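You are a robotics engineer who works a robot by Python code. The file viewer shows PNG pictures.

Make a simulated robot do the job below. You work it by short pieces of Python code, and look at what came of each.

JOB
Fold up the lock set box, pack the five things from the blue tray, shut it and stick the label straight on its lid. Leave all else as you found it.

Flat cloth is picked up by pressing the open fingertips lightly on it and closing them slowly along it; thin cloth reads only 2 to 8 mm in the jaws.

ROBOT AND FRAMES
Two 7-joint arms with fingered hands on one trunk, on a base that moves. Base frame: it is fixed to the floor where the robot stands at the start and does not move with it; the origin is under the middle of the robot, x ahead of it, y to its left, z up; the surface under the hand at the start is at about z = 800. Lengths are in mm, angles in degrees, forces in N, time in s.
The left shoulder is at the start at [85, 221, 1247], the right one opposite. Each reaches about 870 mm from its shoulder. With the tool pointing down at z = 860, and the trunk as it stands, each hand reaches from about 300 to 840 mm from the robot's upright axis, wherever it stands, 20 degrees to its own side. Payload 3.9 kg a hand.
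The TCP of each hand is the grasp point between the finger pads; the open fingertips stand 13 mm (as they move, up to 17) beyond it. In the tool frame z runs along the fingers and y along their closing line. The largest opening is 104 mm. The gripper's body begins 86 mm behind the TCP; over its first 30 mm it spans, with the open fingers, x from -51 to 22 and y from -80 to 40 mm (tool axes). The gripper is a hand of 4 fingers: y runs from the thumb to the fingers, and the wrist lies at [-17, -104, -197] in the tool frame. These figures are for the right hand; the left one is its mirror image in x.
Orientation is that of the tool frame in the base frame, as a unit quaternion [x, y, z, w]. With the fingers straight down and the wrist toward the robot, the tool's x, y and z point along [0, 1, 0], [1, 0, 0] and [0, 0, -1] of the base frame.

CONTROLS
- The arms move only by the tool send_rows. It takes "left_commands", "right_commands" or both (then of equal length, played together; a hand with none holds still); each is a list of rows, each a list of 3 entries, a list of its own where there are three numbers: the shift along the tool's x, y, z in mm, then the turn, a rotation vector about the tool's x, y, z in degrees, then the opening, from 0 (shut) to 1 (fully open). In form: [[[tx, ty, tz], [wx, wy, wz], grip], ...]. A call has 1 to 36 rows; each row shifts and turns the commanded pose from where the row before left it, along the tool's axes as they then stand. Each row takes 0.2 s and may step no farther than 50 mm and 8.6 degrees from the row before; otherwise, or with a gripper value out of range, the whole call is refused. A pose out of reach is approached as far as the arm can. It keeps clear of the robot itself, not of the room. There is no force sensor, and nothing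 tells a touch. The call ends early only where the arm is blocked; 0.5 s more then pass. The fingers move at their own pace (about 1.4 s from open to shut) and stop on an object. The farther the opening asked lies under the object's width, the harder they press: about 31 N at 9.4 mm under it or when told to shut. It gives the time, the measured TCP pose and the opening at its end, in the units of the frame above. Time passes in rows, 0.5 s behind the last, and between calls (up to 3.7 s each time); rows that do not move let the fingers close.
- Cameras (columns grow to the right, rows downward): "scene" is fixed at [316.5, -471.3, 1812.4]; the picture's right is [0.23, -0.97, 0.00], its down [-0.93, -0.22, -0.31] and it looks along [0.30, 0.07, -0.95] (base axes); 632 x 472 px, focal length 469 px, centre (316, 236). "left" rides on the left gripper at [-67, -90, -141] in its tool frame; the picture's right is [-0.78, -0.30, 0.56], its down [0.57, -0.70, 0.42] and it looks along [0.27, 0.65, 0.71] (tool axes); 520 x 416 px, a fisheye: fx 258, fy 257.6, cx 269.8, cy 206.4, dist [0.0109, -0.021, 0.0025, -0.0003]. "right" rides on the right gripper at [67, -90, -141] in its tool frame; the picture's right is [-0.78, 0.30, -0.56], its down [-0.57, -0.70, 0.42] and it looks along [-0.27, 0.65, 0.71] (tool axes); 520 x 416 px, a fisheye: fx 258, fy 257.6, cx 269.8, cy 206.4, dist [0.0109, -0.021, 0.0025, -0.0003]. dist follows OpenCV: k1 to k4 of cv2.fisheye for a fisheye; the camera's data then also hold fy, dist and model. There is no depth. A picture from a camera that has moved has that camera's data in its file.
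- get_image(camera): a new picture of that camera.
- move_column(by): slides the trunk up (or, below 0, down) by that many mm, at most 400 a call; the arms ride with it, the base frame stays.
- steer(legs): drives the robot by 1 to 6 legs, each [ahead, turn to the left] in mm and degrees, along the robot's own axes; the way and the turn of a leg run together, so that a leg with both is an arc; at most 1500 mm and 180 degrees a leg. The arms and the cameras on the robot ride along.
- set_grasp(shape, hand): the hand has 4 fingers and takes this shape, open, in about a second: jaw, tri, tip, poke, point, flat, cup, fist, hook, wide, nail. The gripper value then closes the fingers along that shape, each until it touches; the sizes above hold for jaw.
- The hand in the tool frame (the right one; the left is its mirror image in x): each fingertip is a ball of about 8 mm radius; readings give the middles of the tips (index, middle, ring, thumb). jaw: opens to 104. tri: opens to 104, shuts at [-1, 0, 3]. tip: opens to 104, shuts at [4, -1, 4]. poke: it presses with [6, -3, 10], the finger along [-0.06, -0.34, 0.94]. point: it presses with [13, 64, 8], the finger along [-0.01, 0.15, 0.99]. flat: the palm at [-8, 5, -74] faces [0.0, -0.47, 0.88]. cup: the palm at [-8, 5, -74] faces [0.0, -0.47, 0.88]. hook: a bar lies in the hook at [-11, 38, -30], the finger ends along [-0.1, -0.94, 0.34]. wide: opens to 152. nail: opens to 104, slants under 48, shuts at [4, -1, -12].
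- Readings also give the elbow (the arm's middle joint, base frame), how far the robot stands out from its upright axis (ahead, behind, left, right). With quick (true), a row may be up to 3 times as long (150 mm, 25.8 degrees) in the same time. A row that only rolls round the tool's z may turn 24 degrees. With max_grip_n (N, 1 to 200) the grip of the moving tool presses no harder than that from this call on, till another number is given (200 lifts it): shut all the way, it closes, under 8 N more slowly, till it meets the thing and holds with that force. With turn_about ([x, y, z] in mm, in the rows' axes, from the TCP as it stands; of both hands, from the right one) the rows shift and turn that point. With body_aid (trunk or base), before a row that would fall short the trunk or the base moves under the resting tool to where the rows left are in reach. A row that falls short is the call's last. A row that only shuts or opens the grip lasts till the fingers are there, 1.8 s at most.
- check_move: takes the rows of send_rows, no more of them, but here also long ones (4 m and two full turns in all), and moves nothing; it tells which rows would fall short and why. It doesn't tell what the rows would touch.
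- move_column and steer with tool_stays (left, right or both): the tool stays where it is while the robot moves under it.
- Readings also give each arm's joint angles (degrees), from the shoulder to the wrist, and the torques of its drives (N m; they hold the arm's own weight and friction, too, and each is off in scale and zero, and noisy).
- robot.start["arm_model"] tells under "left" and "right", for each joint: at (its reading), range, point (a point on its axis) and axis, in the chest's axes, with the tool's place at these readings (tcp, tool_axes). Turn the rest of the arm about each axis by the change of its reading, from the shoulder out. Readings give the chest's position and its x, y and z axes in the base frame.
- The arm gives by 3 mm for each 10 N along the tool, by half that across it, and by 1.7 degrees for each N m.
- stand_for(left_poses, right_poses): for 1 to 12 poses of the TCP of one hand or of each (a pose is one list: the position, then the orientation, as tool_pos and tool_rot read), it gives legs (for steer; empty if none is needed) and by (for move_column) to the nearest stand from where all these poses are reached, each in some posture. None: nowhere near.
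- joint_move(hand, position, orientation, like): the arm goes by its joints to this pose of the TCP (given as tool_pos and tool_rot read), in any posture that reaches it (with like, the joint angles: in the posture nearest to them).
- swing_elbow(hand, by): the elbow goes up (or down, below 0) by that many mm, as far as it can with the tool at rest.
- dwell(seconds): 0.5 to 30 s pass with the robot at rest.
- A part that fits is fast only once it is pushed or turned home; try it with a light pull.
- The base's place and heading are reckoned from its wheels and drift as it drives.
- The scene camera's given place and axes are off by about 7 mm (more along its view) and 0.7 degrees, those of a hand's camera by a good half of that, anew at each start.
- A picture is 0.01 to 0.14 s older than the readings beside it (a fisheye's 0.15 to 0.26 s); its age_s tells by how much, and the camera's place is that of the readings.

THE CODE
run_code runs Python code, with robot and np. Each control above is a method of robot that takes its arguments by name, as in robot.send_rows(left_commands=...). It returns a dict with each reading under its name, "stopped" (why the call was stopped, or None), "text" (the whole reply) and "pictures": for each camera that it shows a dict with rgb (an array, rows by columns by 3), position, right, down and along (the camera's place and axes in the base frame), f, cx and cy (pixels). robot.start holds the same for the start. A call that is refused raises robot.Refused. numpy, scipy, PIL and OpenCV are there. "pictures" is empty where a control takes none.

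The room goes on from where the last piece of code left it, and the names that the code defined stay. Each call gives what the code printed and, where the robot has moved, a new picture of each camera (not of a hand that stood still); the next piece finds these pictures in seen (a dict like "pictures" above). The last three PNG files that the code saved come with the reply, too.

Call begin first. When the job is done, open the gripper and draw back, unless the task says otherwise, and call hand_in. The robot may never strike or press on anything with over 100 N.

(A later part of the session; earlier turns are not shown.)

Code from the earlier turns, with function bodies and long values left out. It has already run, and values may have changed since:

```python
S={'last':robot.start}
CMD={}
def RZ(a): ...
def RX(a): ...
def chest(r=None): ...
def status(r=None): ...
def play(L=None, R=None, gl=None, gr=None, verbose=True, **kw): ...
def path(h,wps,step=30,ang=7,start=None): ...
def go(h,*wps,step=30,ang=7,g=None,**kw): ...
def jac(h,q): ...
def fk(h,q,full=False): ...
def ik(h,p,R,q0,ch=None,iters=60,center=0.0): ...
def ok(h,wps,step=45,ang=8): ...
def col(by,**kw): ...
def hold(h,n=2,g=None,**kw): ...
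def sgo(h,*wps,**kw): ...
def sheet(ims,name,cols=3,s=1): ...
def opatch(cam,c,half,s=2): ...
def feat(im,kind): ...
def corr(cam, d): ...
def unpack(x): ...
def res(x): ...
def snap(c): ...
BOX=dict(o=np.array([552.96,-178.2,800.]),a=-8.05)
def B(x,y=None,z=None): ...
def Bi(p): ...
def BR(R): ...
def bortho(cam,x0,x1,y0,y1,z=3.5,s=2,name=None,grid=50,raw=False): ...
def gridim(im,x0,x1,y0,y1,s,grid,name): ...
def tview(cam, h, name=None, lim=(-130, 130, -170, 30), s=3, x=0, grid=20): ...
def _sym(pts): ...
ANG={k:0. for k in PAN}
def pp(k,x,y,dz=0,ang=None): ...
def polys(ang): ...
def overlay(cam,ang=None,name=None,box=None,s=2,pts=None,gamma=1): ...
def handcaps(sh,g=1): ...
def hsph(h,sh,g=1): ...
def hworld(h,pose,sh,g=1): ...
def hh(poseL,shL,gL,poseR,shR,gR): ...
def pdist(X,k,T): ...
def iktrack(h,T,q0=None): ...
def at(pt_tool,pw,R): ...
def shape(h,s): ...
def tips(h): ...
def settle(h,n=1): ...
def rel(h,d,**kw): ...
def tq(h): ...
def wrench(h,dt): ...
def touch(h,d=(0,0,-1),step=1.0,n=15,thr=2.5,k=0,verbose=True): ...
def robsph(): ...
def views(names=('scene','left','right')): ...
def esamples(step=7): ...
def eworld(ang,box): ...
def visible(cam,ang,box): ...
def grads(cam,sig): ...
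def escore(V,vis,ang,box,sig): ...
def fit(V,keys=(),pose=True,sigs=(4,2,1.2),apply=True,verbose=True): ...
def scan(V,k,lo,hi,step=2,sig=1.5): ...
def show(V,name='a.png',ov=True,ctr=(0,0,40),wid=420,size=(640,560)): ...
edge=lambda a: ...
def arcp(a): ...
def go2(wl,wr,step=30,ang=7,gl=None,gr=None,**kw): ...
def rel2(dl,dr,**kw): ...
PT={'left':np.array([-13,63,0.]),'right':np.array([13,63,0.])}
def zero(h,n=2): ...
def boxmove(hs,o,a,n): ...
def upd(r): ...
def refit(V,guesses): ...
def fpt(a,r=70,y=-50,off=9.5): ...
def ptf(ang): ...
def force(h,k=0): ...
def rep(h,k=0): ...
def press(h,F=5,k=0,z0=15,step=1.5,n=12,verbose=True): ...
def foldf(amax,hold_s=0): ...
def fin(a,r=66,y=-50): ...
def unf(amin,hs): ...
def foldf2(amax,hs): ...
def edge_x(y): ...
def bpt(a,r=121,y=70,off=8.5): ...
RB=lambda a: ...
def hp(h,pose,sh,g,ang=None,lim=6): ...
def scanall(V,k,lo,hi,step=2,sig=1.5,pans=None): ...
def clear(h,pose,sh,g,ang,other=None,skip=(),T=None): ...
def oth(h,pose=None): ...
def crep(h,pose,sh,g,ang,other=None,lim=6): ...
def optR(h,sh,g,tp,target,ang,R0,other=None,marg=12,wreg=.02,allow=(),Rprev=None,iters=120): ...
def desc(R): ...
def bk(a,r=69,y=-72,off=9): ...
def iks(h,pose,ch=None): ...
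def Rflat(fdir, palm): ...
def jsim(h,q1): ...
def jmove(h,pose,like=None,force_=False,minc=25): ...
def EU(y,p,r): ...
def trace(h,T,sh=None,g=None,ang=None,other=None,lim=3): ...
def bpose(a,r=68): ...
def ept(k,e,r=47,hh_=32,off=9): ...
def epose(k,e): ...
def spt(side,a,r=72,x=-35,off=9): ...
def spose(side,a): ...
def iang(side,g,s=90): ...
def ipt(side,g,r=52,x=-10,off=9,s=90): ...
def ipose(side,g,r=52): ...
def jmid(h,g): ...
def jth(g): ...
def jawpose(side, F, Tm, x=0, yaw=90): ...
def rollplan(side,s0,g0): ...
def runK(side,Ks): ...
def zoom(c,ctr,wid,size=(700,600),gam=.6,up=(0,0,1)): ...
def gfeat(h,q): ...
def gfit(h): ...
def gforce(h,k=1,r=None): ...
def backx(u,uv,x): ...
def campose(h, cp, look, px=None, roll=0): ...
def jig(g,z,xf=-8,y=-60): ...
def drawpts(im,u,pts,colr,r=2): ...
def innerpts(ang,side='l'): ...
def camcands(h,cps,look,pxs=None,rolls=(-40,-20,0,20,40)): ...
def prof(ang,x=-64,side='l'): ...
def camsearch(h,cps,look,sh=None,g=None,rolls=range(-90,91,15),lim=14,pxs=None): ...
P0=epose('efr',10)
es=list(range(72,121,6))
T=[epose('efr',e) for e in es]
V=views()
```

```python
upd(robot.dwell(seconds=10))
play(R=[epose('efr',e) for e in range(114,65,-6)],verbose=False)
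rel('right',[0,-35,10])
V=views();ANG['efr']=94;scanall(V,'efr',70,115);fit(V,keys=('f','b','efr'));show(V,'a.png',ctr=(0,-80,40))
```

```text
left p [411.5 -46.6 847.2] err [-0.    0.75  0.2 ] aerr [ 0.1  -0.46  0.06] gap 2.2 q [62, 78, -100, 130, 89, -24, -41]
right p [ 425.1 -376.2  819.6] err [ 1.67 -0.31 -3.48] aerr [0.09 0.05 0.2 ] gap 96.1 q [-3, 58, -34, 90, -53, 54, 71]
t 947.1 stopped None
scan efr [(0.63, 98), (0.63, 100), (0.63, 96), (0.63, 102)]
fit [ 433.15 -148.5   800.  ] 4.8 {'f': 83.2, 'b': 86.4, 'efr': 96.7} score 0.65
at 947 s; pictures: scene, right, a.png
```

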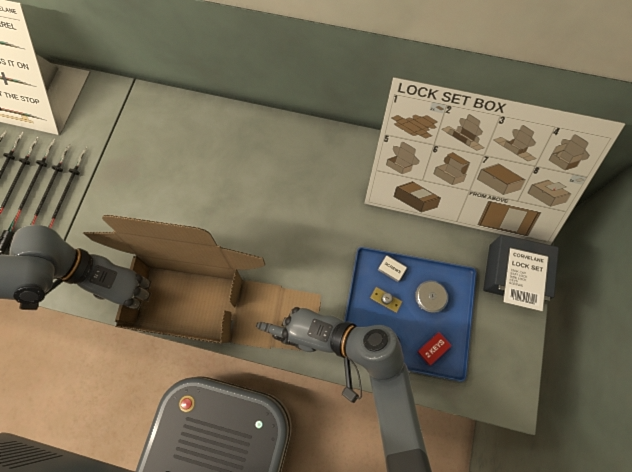

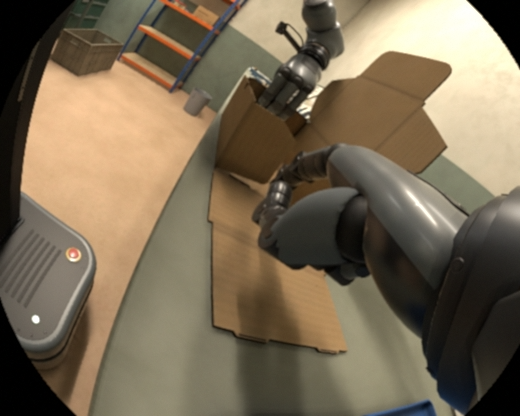

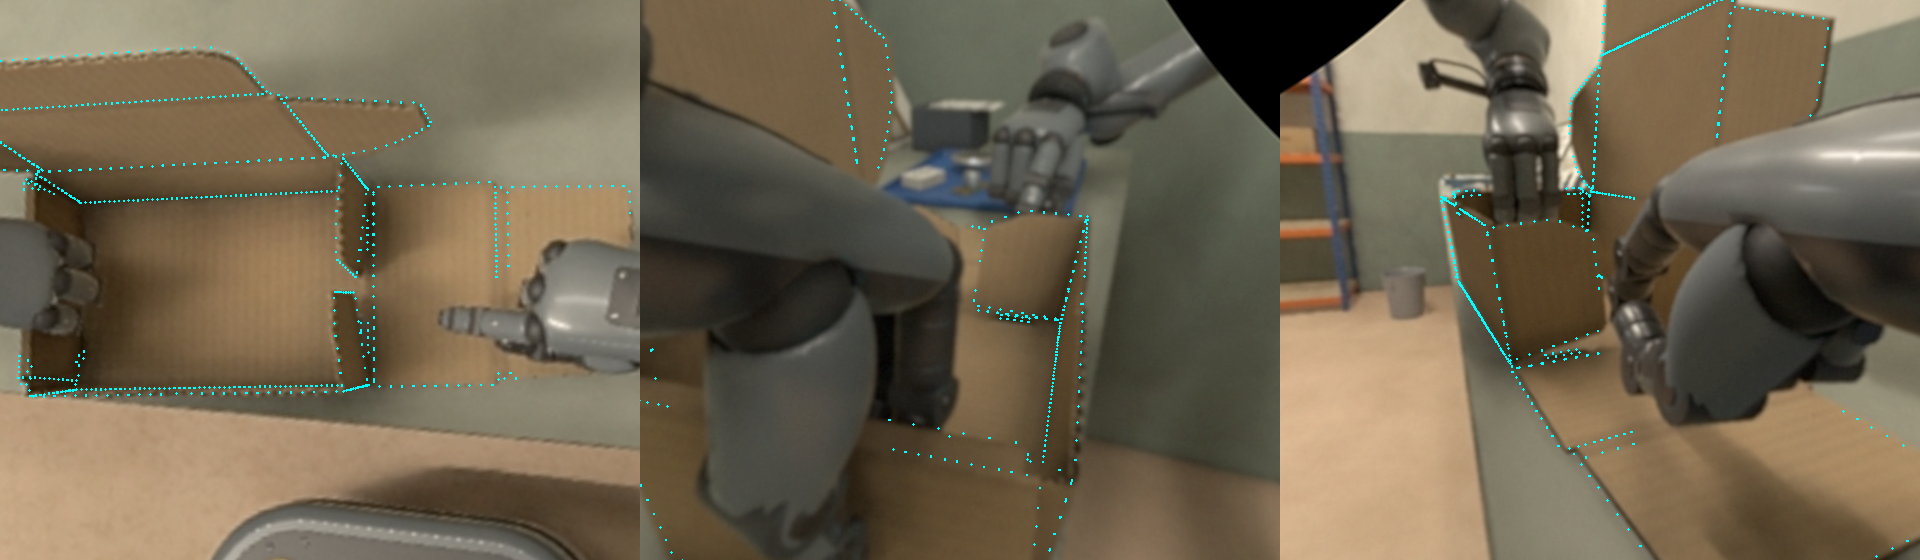

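```python
rel('right',[-20,-20,70],verbose=False)
p,R=CMD['left'];p=p+[0,0,2.0]
T=[(p,RZ(-a)*R) for a in np.linspace(1,12,12)]
print(iktrack('left',T),ok('left',[T[-1]]))
play(L=T)
BOX['a']=-6;BOX['o']=np.array([413.,-151,800])
V=views();fit(V,keys=('f','b'));show(V,'a.png',ctr=(0,-80,40),wid=500)
```

```text
(np.float64(0.0), 14, [51, 76, -83, 127, 99, -39, -59], array([ 280.,  291., 1233.])) every row is in reach
left fingertips at the last pose, as now bent (base frame): [[404.0, -51.0, 844.0], [422.0, -54.0, 845.0], [441.0, -57.0, 848.0], [416.0, -33.0, 845.0]]
left p [414.2 -46.7 847.7] err [ 2.7   0.65 -1.3 ] aerr [ 0.05 -0.47  0.32] gap 2.1 q [62, 76, -96, 127, 103, -33, -60]
right p [ 406.9 -398.   890.6] err [ 1.73 -0.5  -2.48] aerr [0.2  0.04 0.21] gap 96.1 q [-11, 68, -24, 102, -49, 56, 76]
t 950.9 stopped None
fit [ 416.95 -150.95  800.  ] -5.7 {'f': 81.5, 'b': 87.0} score 0.63
at 951 s; pictures: scene, right, left, a.png
```

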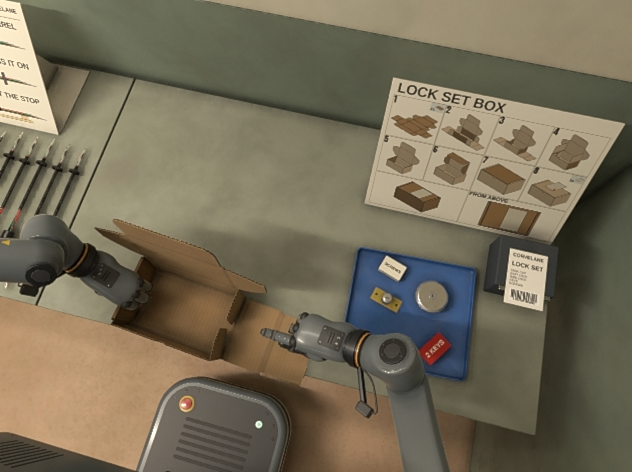

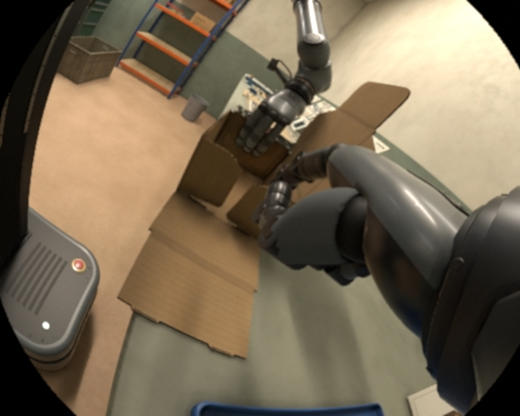

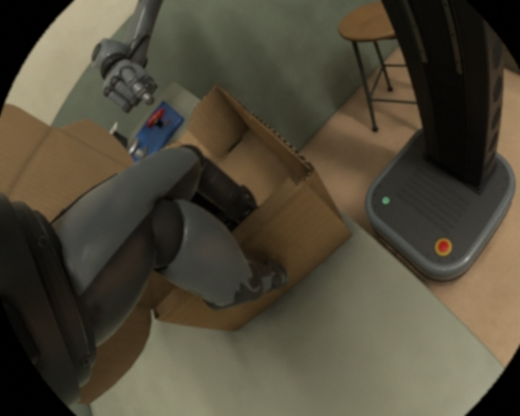

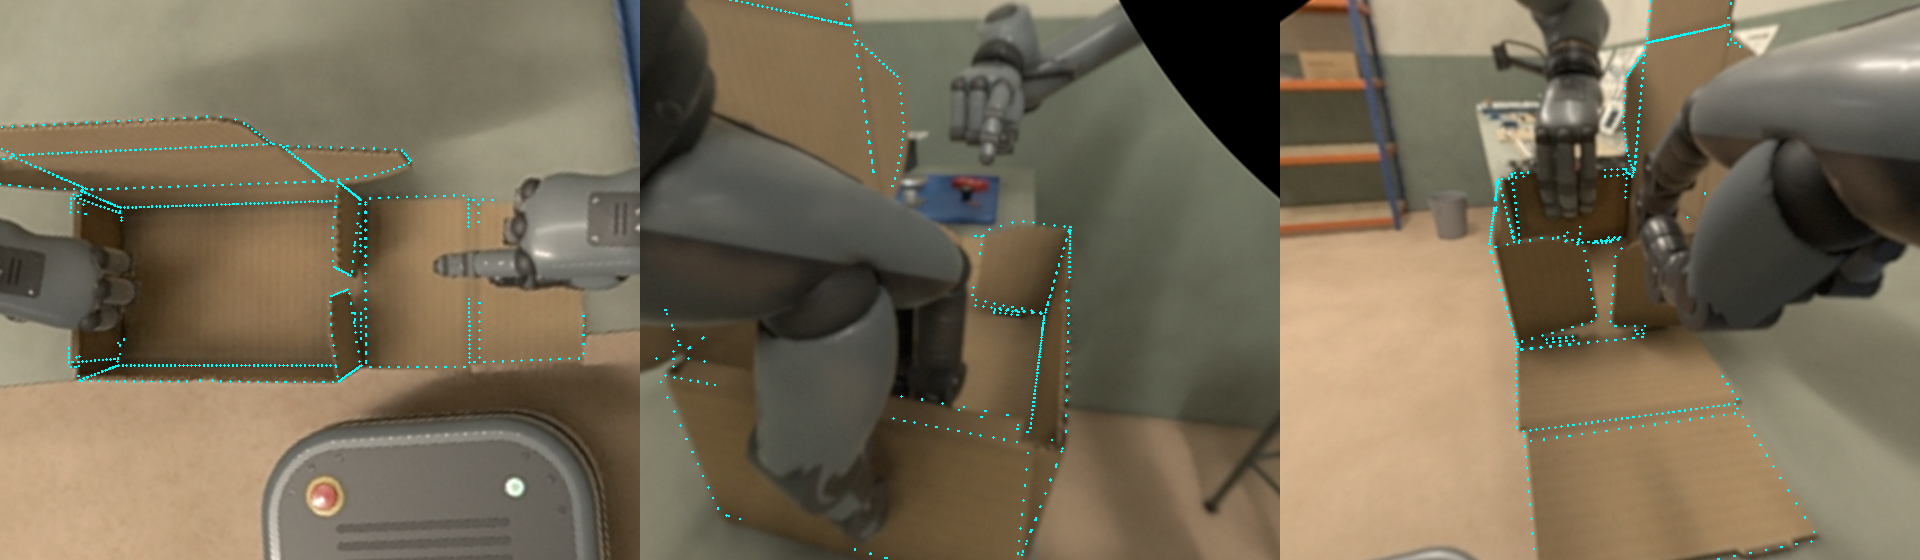

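```python
p,R=CMD['left']
T=[(p+np.array([-8,0,0])*s,RZ(-3*s)*R) for s in np.linspace(.25,1,4)]
play(L=T,verbose=False)
hold('left',1,g=.4,verbose=False);hold('left',1,verbose=False)
BOX['a']=-9;BOX['o']=np.array([403.,-150,800])
V=views();fit(V,keys=('f','b'));fit(V,keys=('f','b'));show(V,'a.png',ctr=(0,-80,40),wid=500)
for p in [(-68,-191,0),(-61,-279,0),(-66.7,-108,0),(-66.7,108,0)]:
    q=B(p);print(p,q.round(),'overhang',round(edge_x(q[1])-q[0]))
```

```text
fit [ 402.9 -151.4  800. ] -8.86 {'f': 81.3, 'b': 86.9} score 0.65
fit [ 402.9 -151.5  800. ] -8.88 {'f': 81.4, 'b': 86.9} score 0.65
(-68, -191, 0) [ 306. -330.  800.] overhang 42
(-61, -279, 0) [ 300. -418.  800.] overhang 48
(-66.7, -108, 0) [ 320. -248.  800.] overhang 30
(-66.7, 108, 0) [354. -34. 800.] overhang -1
at 954 s; pictures: scene, left, a.png
```

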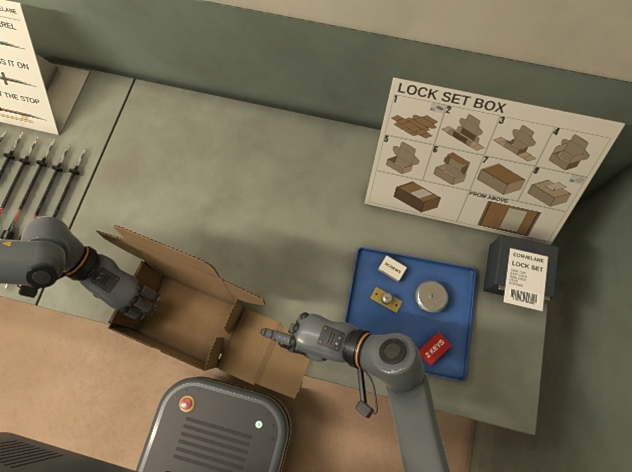

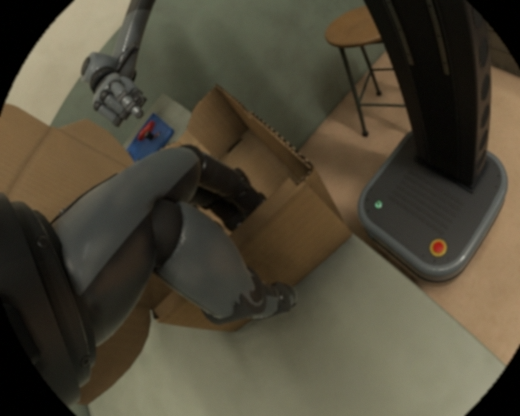

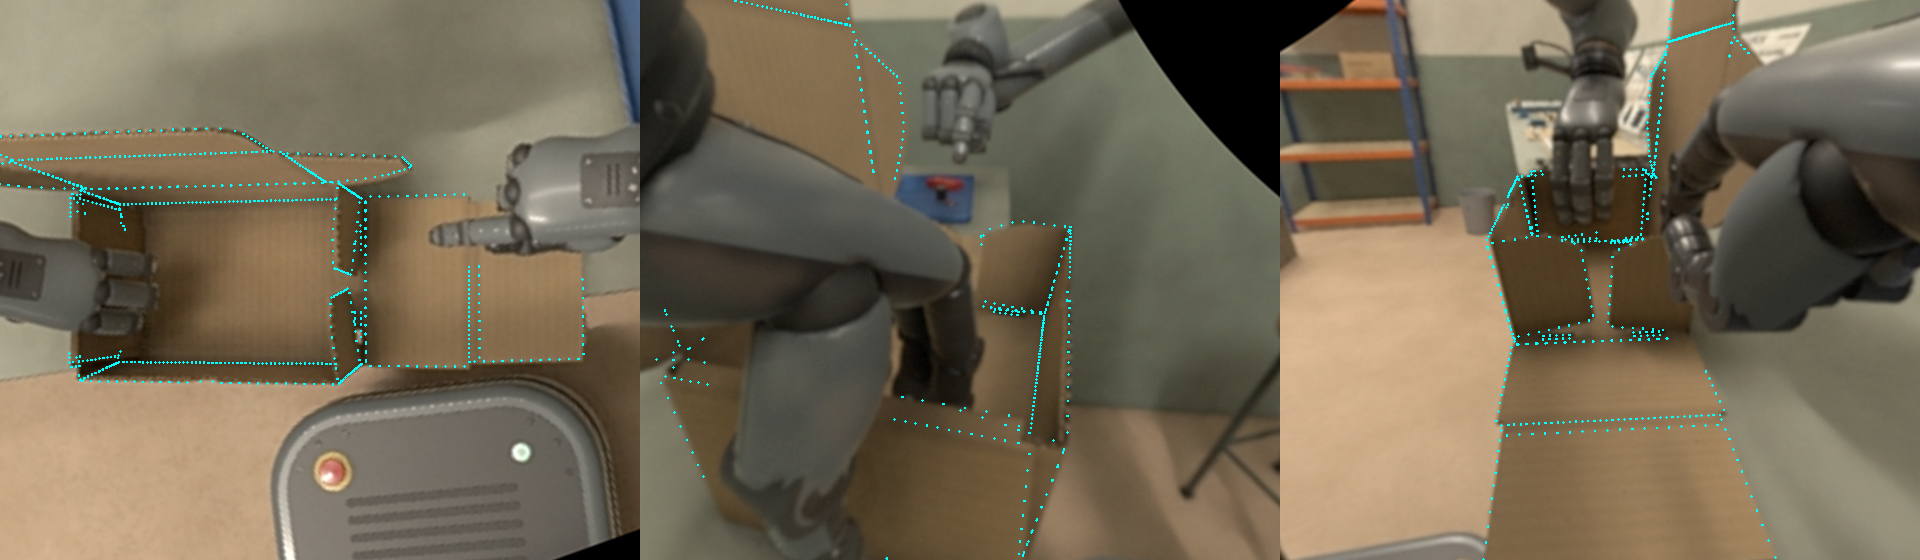

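```python
w=[(B(-12,104.5,125),EU(-95,0,0)),(B(0,-5,125),EU(-90,0,0))]
T=path('left',w);print(trace('left',T),iktrack('left',T))
sgo('left',*w);hold('left',1,g=0,max_grip_n=15,verbose=False)
HL=(B(0,-5,26),EU(-90,0,0));print(crep('left',HL,'jaw',0,ANG,None,lim=15))
sgo('left',HL)
plan=[];Rp=None
AS=[-14,0,10,20,30,45,60,75,90];Y0=[20,20,25,30,38,50,62,75,85];P0_=[-68,-68,-66,-64,-60,-52,-42,-34,-26];XS=[-50,-50,-50,-50,-48,-45,-40,-32,-25]
for a,y,p,x in zip(AS,Y0,P0_,XS):
    an=dict(ANG,sr=max(a,0));tg=B(spt('r',a,r=70,x=x))
    R,c=optR('right','point',1,PT['right'],tg,an,EU(y,p,0),other=oth('right'),Rprev=None,allow=[('index','sr')])
    P_=at(PT['right'],tg,R);q,e=ik('right',*P_,[-20,50,-40,90,-20,50,40],center=.2)[:2]
    print(a,np.round(desc(R)),round(c,1),crep('right',P_,'point',1,an,oth('right'),lim=8),q.round(),round(e,1));plan.append(P_)
```

```text
{} (np.float64(0.0), 7, [64, 68, -88, 136, 79, -37, -19], array([ 330.,  256., 1248.]))
left p [ 403.8 -156.5  923.9] err [ 1.67 -0.06 -1.1 ] aerr [ 0.32 -0.37  0.28] gap 39.8 q [71, 68, -95, 136, 79, -32, -18]
right p [ 407.1 -399.4  890.2] err [ 1.93 -1.9  -2.88] aerr [0.31 0.03 0.21] gap 96.1 q [-11, 68, -24, 102, -49, 56, 76]
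t 955.8 stopped None
['index-base:10', 'middle-base:10', 'ring-base:14', 'thumb-base:11', 'wrist-lid:8', 'wrist-tuck:8', 'wrist-wl:10', 'index-table:14', 'middle-table:14', 'thumb-table:15']
left p [ 404.1 -154.9  825.4] err [ 1.97  1.54 -0.6 ] aerr [ 0.09 -0.35  0.28] gap 0.0 q [62, 59, -101, 124, 68, -26, -18]
right p [ 405.8 -398.7  890.3] err [ 0.63 -1.2  -2.78] aerr [0.2  0.04 0.21] gap 96.1 q [-11, 68, -24, 102, -49, 56, 76]
t 959.1 stopped None
-14 [ 20. -68.   0.] 0.0 [] [-32.  18. -43.  69.  21.  76. -18.] 0.0
0 [ 13. -72.  -2.] 1.7 ['index-sr:-5', 'index-pr:1'] [-32.  15. -44.  69.  25.  82. -25.] 0.0
10 [ 28. -76.  -9.] 3.0 ['index-sr:-3', 'index-pr:1', 'index-ir:7'] [-31.  17. -42.  68.  19.  83. -20.] 0.0
20 [ 27. -75.   1.] 3.0 ['index-sr:-1', 'index-pr:0', 'index-ir:6'] [-31.  22. -42.  72.  15.  79. -12.] 0.0
30 [ 31. -67.  12.] 2.3 ['index-sr:-1', 'index-pr:0', 'index-ir:4'] [-33.  33. -42.  83.   9.  68.   1.] 0.0
45 [ 50. -55.   0.] 0.2 ['index-sr:-0', 'index-pr:1', 'index-ir:3'] [-39.  44. -37. 100.   3.  49.   5.] 0.0
60 [ 62. -42.   0.] 0.0 ['index-sr:-1', 'index-pr:3', 'index-ir:4'] [-37.  56. -34. 111. -10.  34.  22.] 0.0
75 [ 75. -34.   0.] 0.0 ['index-sr:-1', 'index-pr:4', 'index-ir:7'] [-25.  66. -39. 112. -23.  31.  42.] 0.0
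90 [ 85. -26.  -0.] 0.0 ['index-sr:-1', 'index-pr:5'] [ -8.  73. -47. 113. -36.  31.  61.] 0.0
at 959 s; pictures: scene, left
```

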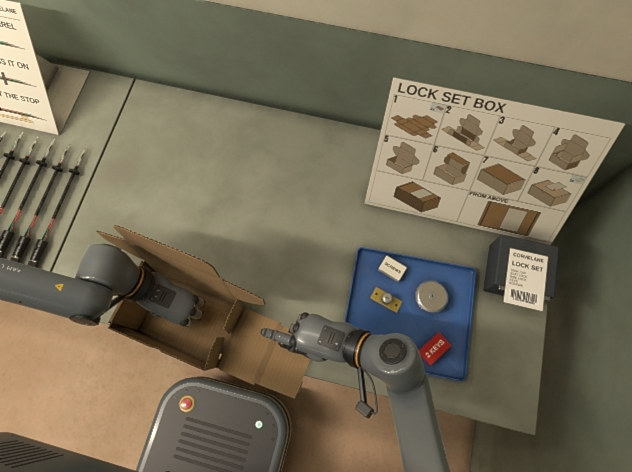

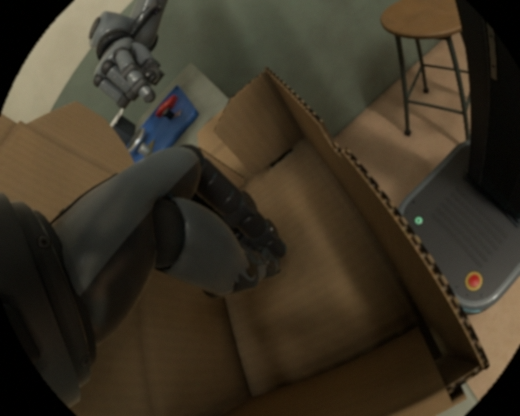

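```python
go('left',(B(-7,-5,24),EU(-90,0,0)),verbose=False);press('left',F=15,k=1)
AS=[-16,0,10,20,30,45,60,75,90,95];EE=[(20,-70,0),(20,-72,0),(23,-74,0),(27,-73,3),(34,-66,6),(50,-55,0),(62,-42,0),(75,-34,0),(85,-26,0),(85,-26,0)];XS=[-50,-50,-50,-50,-48,-45,-40,-32,-25,-25]
def rpose(a,r=66,dx=0): return at(PT['right'],B(spt('r',a,r=r,x=np.interp(a,AS,XS)+dx)),EU(*[np.interp(a,AS,[e[i] for e in EE]) for i in range(3)]))
Pa=rpose(-16,dx=-45)
w=[(CMD['right'][0]+[-90,0,20],EU(60,-40,0)),(Pa[0]+[-10,0,70],Pa[1]),Pa,rpose(-16)]
T=path('right',w);print(trace('right',T),iktrack('right',T));print(ok('right',w))
aa=list(range(-12,91,4));print(trace('right',[rpose(a) for a in aa],ang=[dict(ANG,sr=max(a,0)) for a in aa]))
```

```text
l [-7.  -5.  10.4] e [1.69 0.12 5.5 ] tip [ 6.02 -8.36 13.11] [11.3, 3.5, 2.9] F [-5.23  5.04 21.42]
{} (np.float64(0.0), 6, [-33, 7, -30, 61, 5, 79, -10], array([ -37., -411., 1006.]))
every row is in reach
right fingertips at the last pose, as now bent (base frame): [[329.0, -312.0, 773.0], [258.0, -350.0, 727.0], [256.0, -370.0, 725.0], [292.0, -313.0, 752.0]]
{'index-sr': (-5, 3), 'index-pr': (1, 10)}
at 963 s; pictures: scene, left
```

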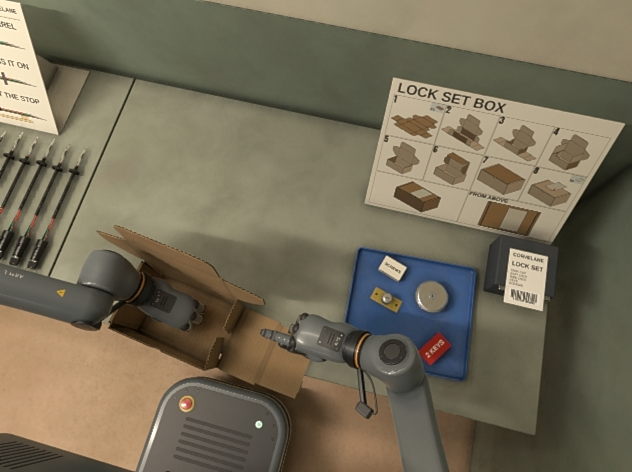

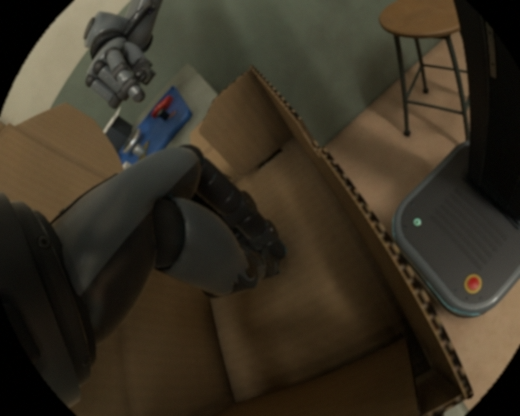

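```python
go('right',*w[:3]);go('right',w[3],step=12)
print(tips('right')[0])
play(R=[rpose(a) for a in range(-12,46,3)])
print(tips('right')[0],spt('r',45,r=66,x=-45),gforce('right',0).round(1),gforce('left',1).round(1))
V=views();ANG['sr']=44;fit(V,keys=('f','b','sr'));show(V,'a.png',ctr=(0,-80,40),wid=500)
```

```text
left p [ 397.  -155.6  815.9] err [ 1.79 -0.24  5.5 ] aerr [-0.26 -0.44  0.16] gap 0.0 q [60, 58, -101, 123, 65, -25, -18]
right p [ 266.1 -318.8  712.3] err [ 1.83  2.18 -3.66] aerr [ 0.27 -0.24 -0.15] gap 96.1 q [-35, 7, -32, 57, 4, 85, -12]
t 966.7 stopped None
left p [ 397.  -155.7  815.9] err [ 1.79 -0.34  5.5 ] aerr [-0.26 -0.44  0.16] gap 0.0 q [60, 58, -101, 123, 65, -25, -18]
right p [ 310.  -328.3  714.1] err [ 1.26 -0.37 -1.86] aerr [ 0.24 -0.18  0.03] gap 96.1 q [-31, 11, -36, 61, 12, 80, -14]
t 967.8 stopped None
[ -48.04 -169.61  -26.43]
left p [ 397.1 -155.7  815.8] err [ 1.89 -0.34  5.4 ] aerr [-0.26 -0.44  0.16] gap 0.0 q [60, 58, -101, 123, 65, -25, -18]
right p [ 315.6 -337.7  788.2] err [ 0.74 -0.19 -2.5 ] aerr [ 0.21 -0.14 -0.17] gap 96.1 q [-38, 42, -37, 98, 1, 50, 6]
t 972.2 stopped None
[ -44.68 -163.26   38.84] [ -45.   -161.33   42.31] [ 0.8  0.4 -2.7] [-3.3  0.3 10.8]
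fit [ 394.1 -154.4  800. ] -7.7 {'f': 88.9, 'b': 85.1, 'sr': 44.8} score 0.62
at 972 s; pictures: scene, right, a.png
```

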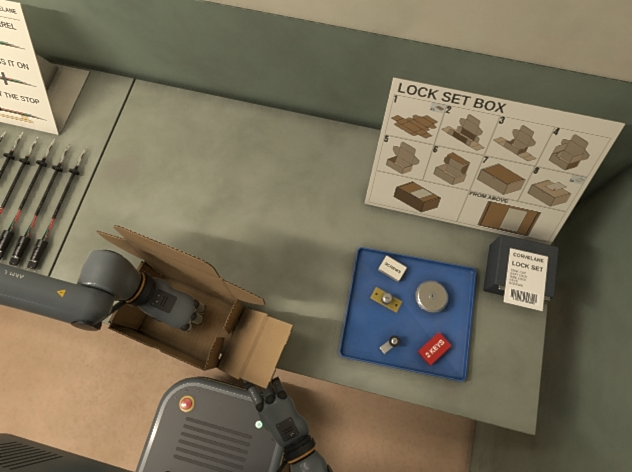

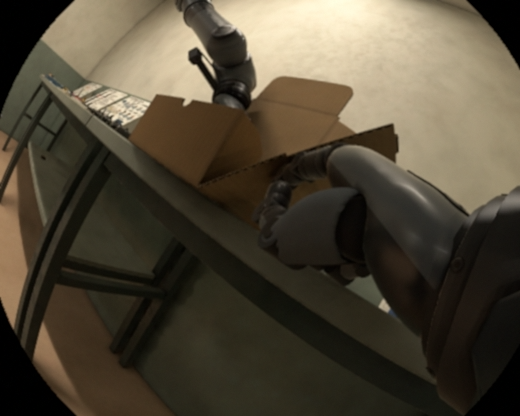

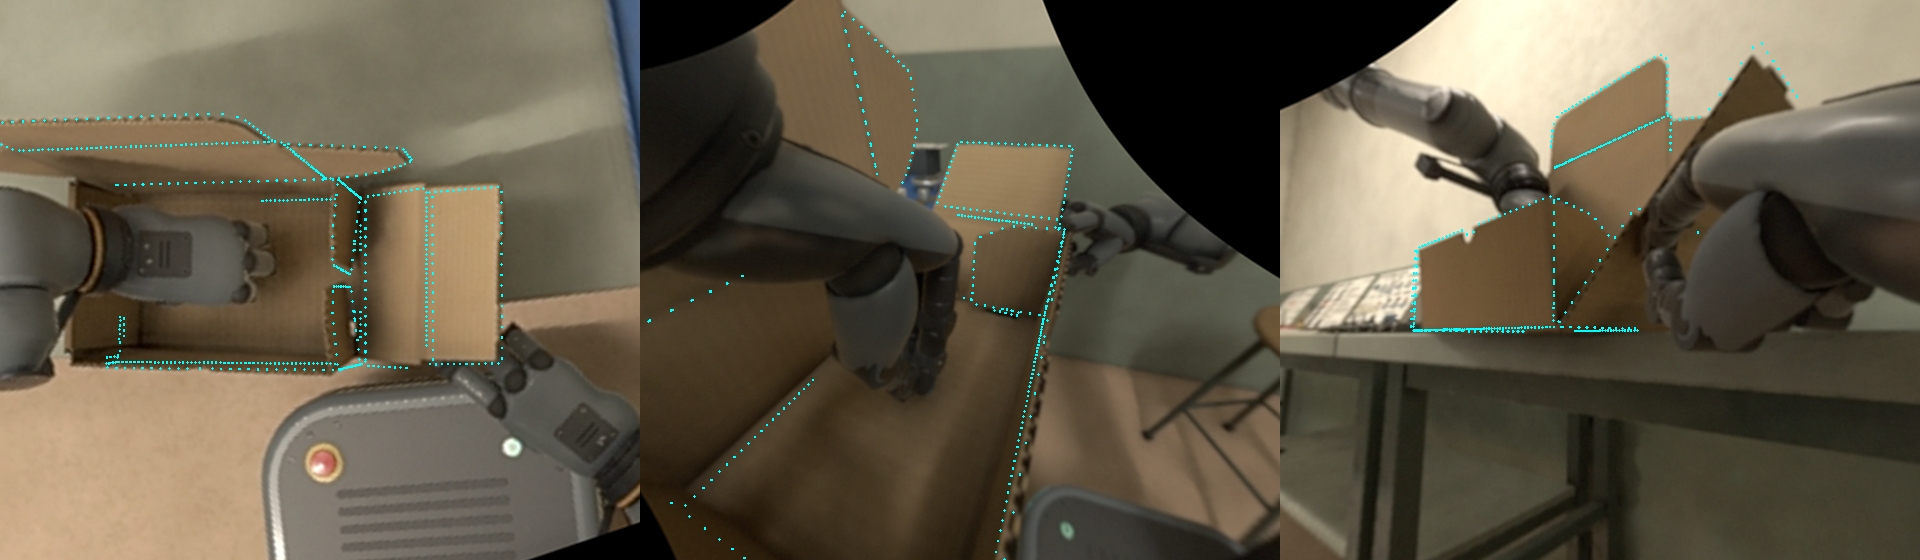

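```python
BOX['o']=np.array([402.9,-151.5,800]);BOX['a']=-8.88;ANG.update(f=81.4,b=86.9,sr=43)
fit(V,keys=('f','b','sr','pr'),sigs=(2,1.2));show(V,'a.png',ctr=(0,-80,40),wid=500)
```

```text
fit [ 401.6 -152.4  800. ] -8.94 {'f': 82.0, 'b': 86.4, 'sr': 43.1, 'pr': 2.8} score 0.66
at 972 s; pictures: a.png
```

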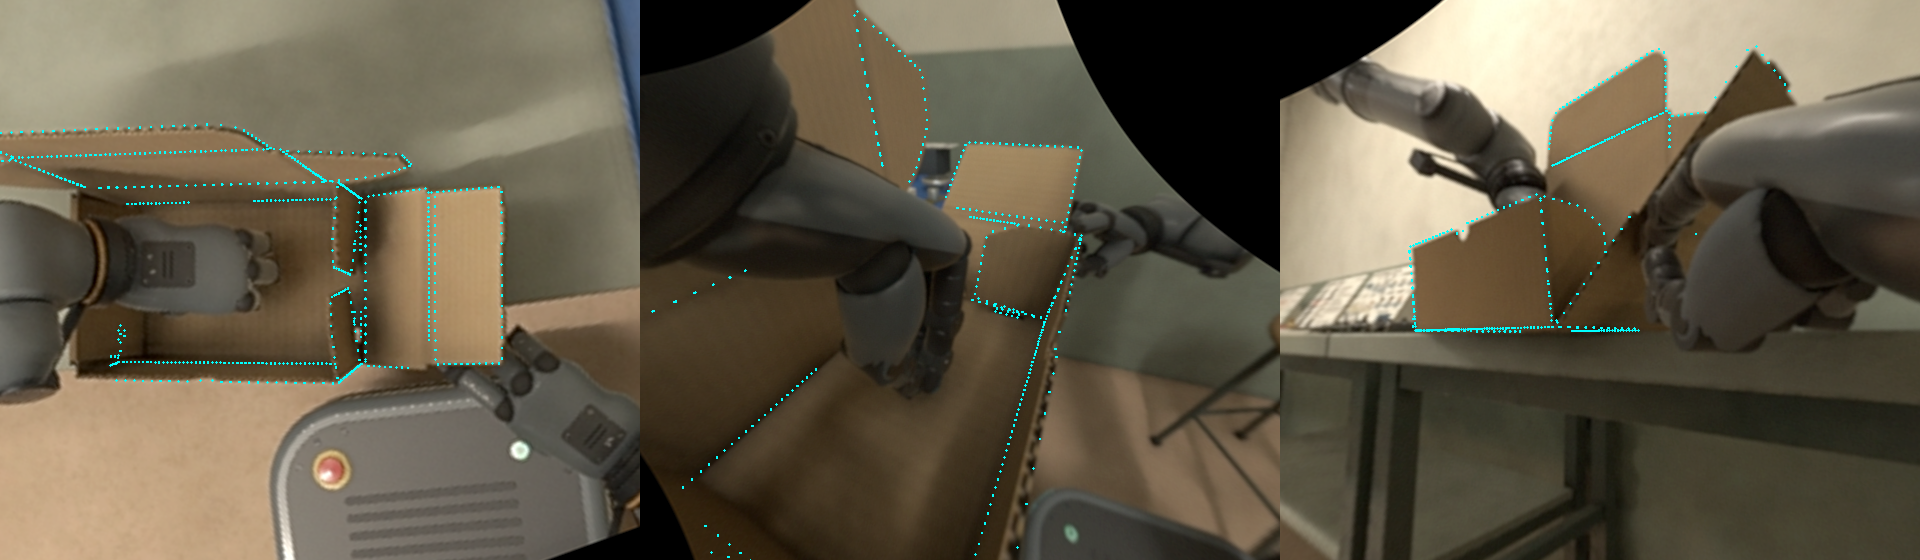

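```python
ANG['pr']=0
play(R=[rpose(a) for a in range(48,94,3)])
print(tips('right')[0],spt('r',93,r=66,x=-25),gforce('right',0).round(1),gforce('left',1).round(1))
V=views();ANG['sr']=89;fit(V,keys=('f','b','sr','pr'),sigs=(2,1.2));show(V,'a.png',ctr=(0,-80,60),wid=500)
```

```text
left p [ 397.1 -155.8  815.8] err [ 1.89 -0.44  5.4 ] aerr [-0.26 -0.44  0.16] gap 0.0 q [60, 58, -101, 123, 65, -25, -18]
right p [ 358.4 -321.5  840.5] err [ 0.21 -2.45 -0.26] aerr [ 0.3  -0.26  0.09] gap 96.1 q [1, 77, -60, 115, -20, 26, 47]
t 975.8 stopped None
[ -24.66 -117.11   68.74] [ -25.   -113.83   68.38] [-0.1 -1.2 -0.5] [-2.5 -0.4  9.8]
fit [ 401.9 -151.8  800. ] -8.8 {'f': 82.0, 'b': 86.6, 'sr': 87.8, 'pr': 4.0} score 0.64
at 976 s; pictures: scene, right, a.png
```

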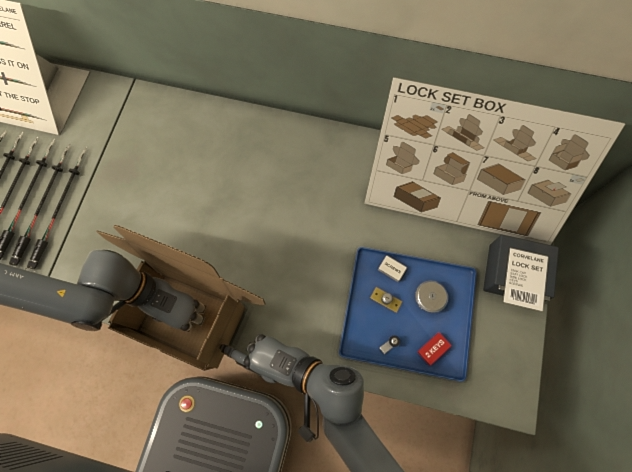

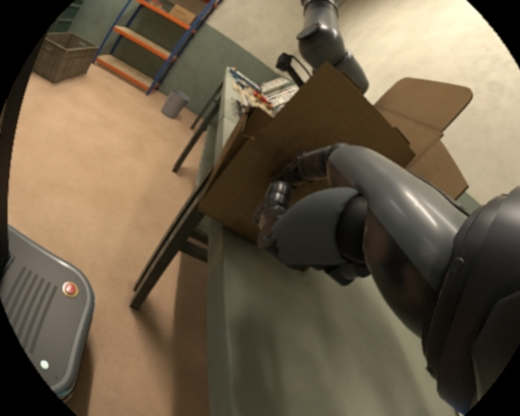

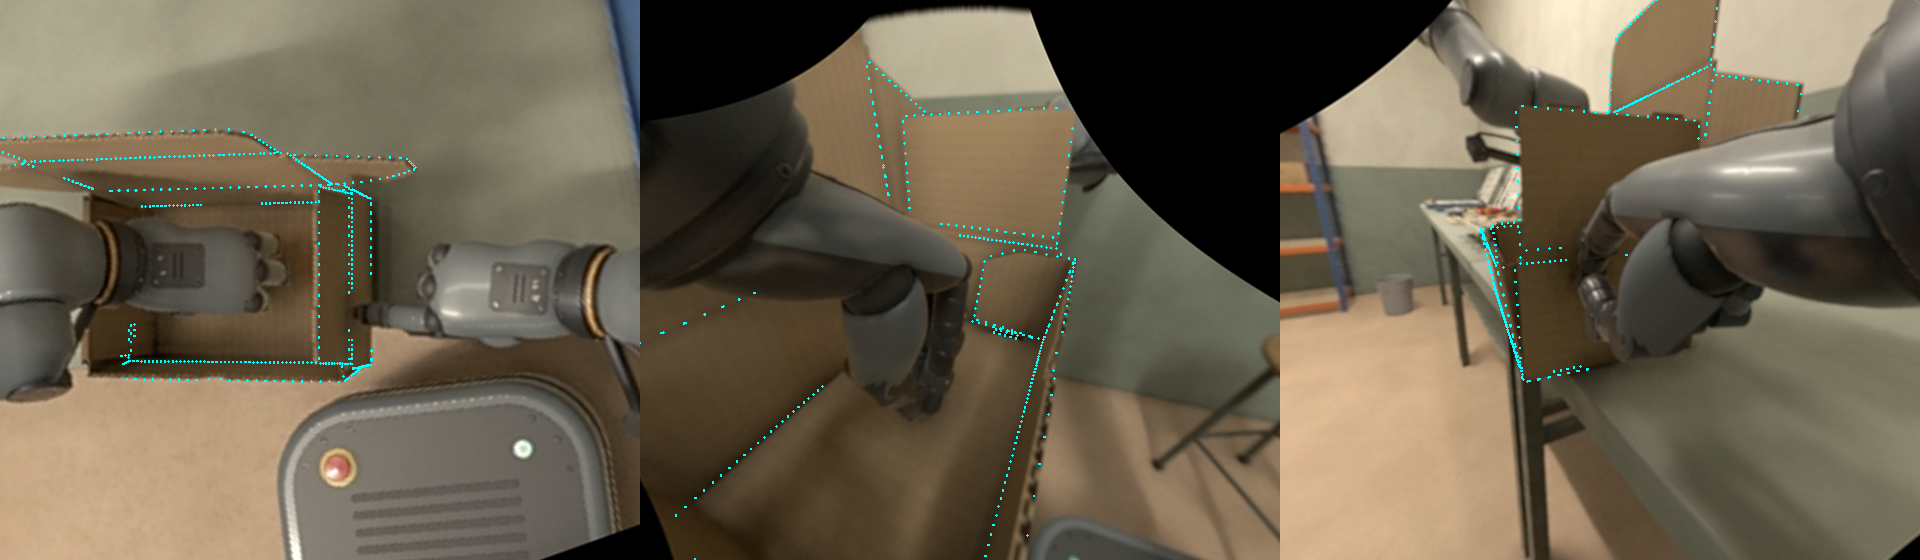

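```python
play(R=[rpose(95.5)],verbose=False)
upd(robot.dwell(seconds=28))
print(tips('right')[0],gforce('right',0).round(1),gforce('left',1).round(1))
P=[at(PT['right'],B(spt('r',a,r=66,x=-25)),EU(85,-26,0)) for a in range(90,54,-5)]
play(R=P,verbose=False);rel('right',[0,-40,25],verbose=False)
rel('left',[0,0,14])
V=views();ANG['sr']=72;ANG['pr']=0;scanall(V,'sr',55,95,pans=['sr','pr','ir']);fit(V,keys=('f','b','sr','pr'),sigs=(3,2,1.2));show(V,'a.png',ctr=(0,-80,60),wid=500)
```

```text
[ -24.24 -113.22   68.68] [ 0.5 -3.8 -1.7] [-2.3  1.2  9.9]
left p [ 397.8 -154.9  822. ] err [ 2.59  0.46 -2.4 ] aerr [ 0.08 -0.47  0.28] gap 0.0 q [60, 59, -101, 125, 65, -26, -17]
right p [ 349.6 -397.2  849. ] err [2.89 0.12 0.72] aerr [ 0.29 -0.12 -0.13] gap 96.1 q [-8, 86, -52, 112, -12, 37, 40]
t 1008.1 stopped None
scan sr [(0.7, 71), (0.69, 69), (0.66, 73), (0.65, 75)]
fit [ 401.6  -151.73  800.  ] -9.3 {'f': 81.8, 'b': 92.4, 'sr': 73.5, 'pr': -6.2} score 0.62
at 1008 s; pictures: scene, right, left, a.png
```

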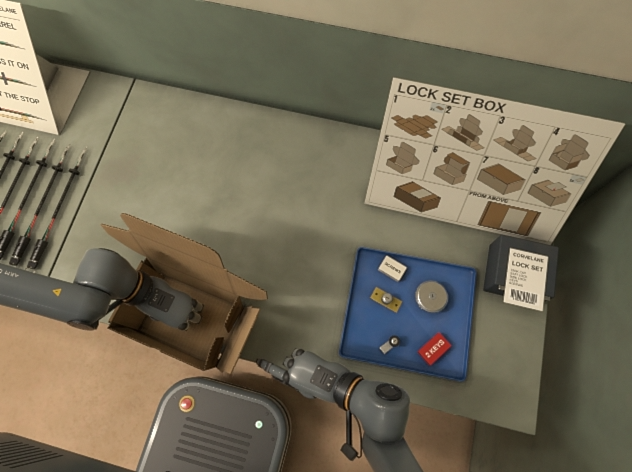

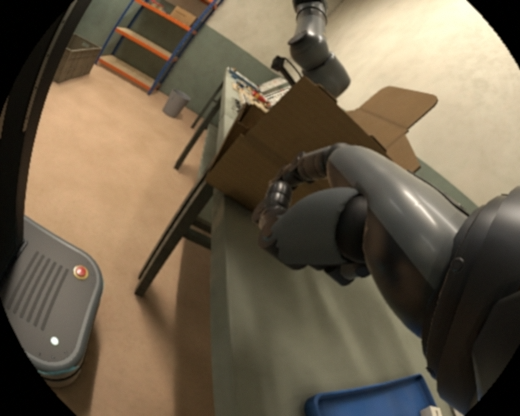

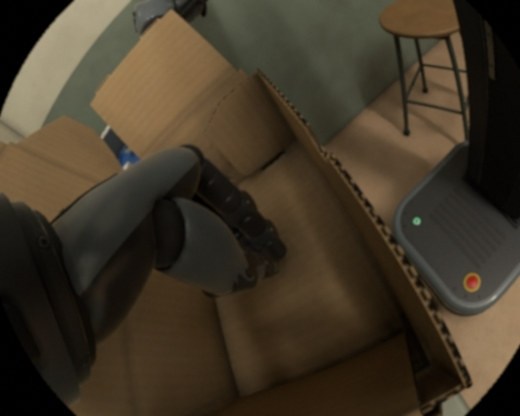

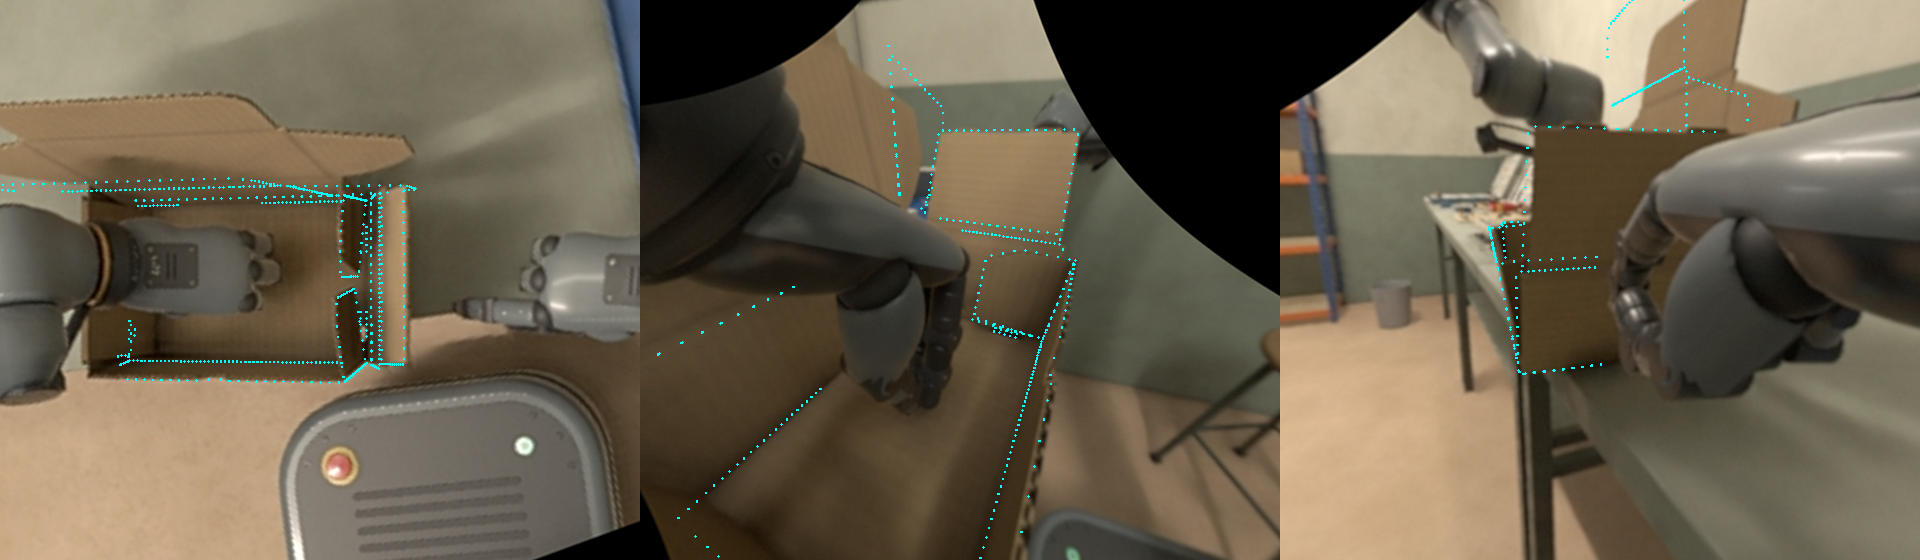

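```python
ANG.update(sr=70.5,pr=0,b=82);BOX['a']=-8.85
scanall(V,'b',70,95,step=1,pans=['b','lid','tuck','wl','wr'])
fit(V,keys=('f','b','sr','lid'),sigs=(2,1.2));show(V,'a.png',ctr=(0,-80,60),wid=500)
```

```text
scan b [(0.54, 82), (0.49, 81), (0.47, 83), (0.41, 93)]
fit [ 401.9  -152.08  800.  ] -8.97 {'f': 81.3, 'b': 82.3, 'sr': 70.5, 'lid': -0.7} score 0.67
at 1008 s; pictures: a.png
```

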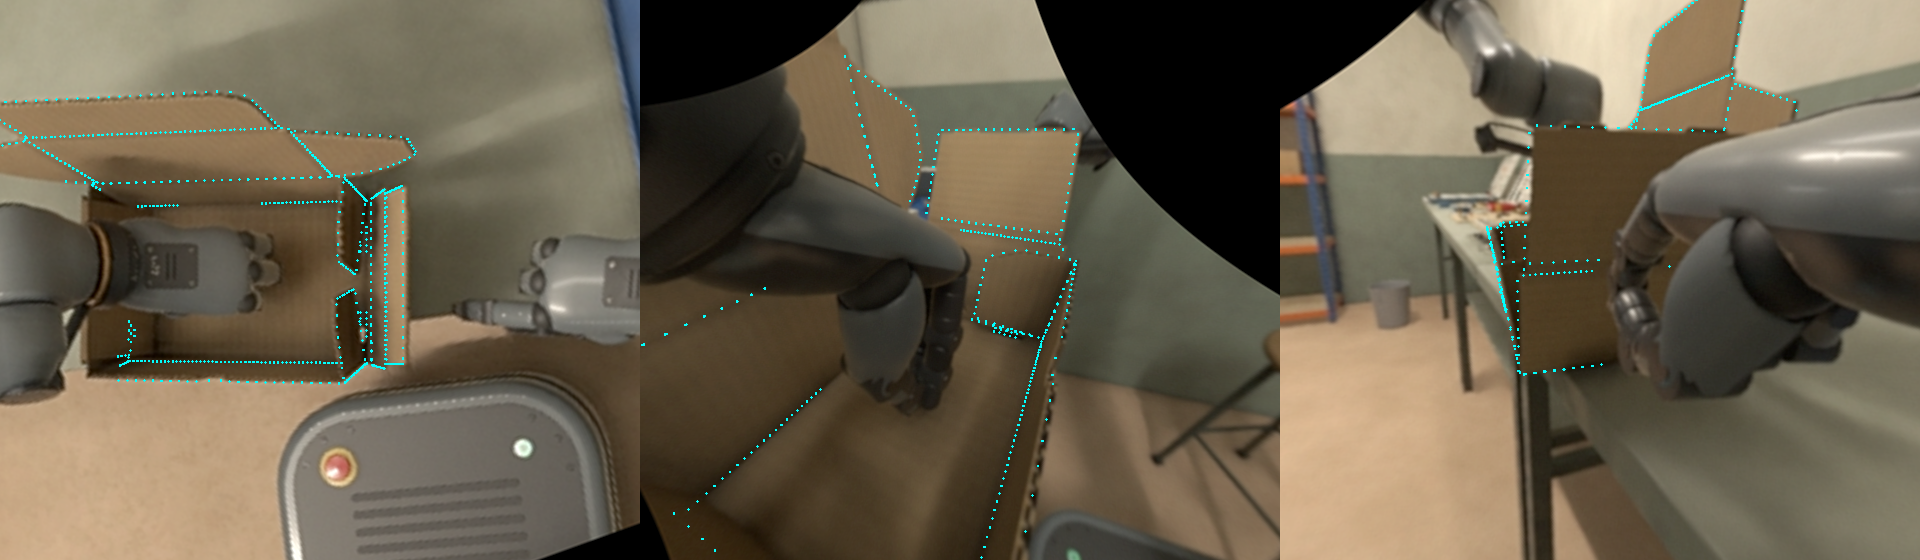

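```python
ANG['lid']=0
rel('right',[0,-60,70],verbose=False)
sgo('left',(B(-7,0,125),EU(-90,0,0)),verbose=False)
col(150,tool_stays='both')
w=[(B(-12,104.5,125),EU(-90,0,0))]
print(trace('left',path('left',w),g=.45))
sgo('left',*w,g=.45,verbose=False);hold('left',1,g=.45,verbose=False)
GL=(B(-12,105.5,50),EU(-92,0,0));print(trace('left',path('left',[GL])))
sgo('left',GL);hold('left',1,g=0,max_grip_n=15);hold('left',1,verbose=False)
V=views();fit(V,keys=('f','b','sr'),sigs=(2,1.2));show(V,'a.png',ctr=(0,-40,60),wid=500)
```

```text
left p [ 396.1 -148.9  924.6] err [ 1.11  2.08 -0.4 ] aerr [ 0.09 -0.35  0.37] gap 0.0 q [57, 54, -103, 117, 63, -22, -19]
right p [ 338.  -459.2  916.4] err [ 0.65 -2.62 -1.88] aerr [ 0.31 -0.23 -0.16] gap 96.1 q [-6, 76, -58, 91, -12, 49, 33]
t 1013.6 stopped None
{}
{}
left p [409.2 -45.3 850.8] err [2.7  0.69 0.8 ] aerr [-0.03 -0.34  0.3 ] gap 44.9 q [52, 58, -102, 104, 104, -21, -69]
right p [ 336.7 -459.1  916.4] err [-0.65 -2.52 -1.88] aerr [ 0.28 -0.23 -0.15] gap 96.1 q [-6, 76, -58, 91, -12, 49, 33]
t 1016.6 stopped None
left p [409.3 -45.4 850.7] err [2.8  0.59 0.7 ] aerr [-0.03 -0.34  0.3 ] gap 12.7 q [52, 58, -102, 104, 103, -20, -68]
right p [ 336.8 -459.   916.4] err [-0.55 -2.42 -1.88] aerr [ 0.31 -0.23 -0.16] gap 96.1 q [-6, 76, -58, 91, -12, 49, 33]
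t 1018.3 stopped None
fit [ 406.75 -149.93  800.  ] -6.63 {'f': 82.0, 'b': 82.0, 'sr': 72.9} score 0.68
at 1019 s; pictures: scene, right, left, a.png
```

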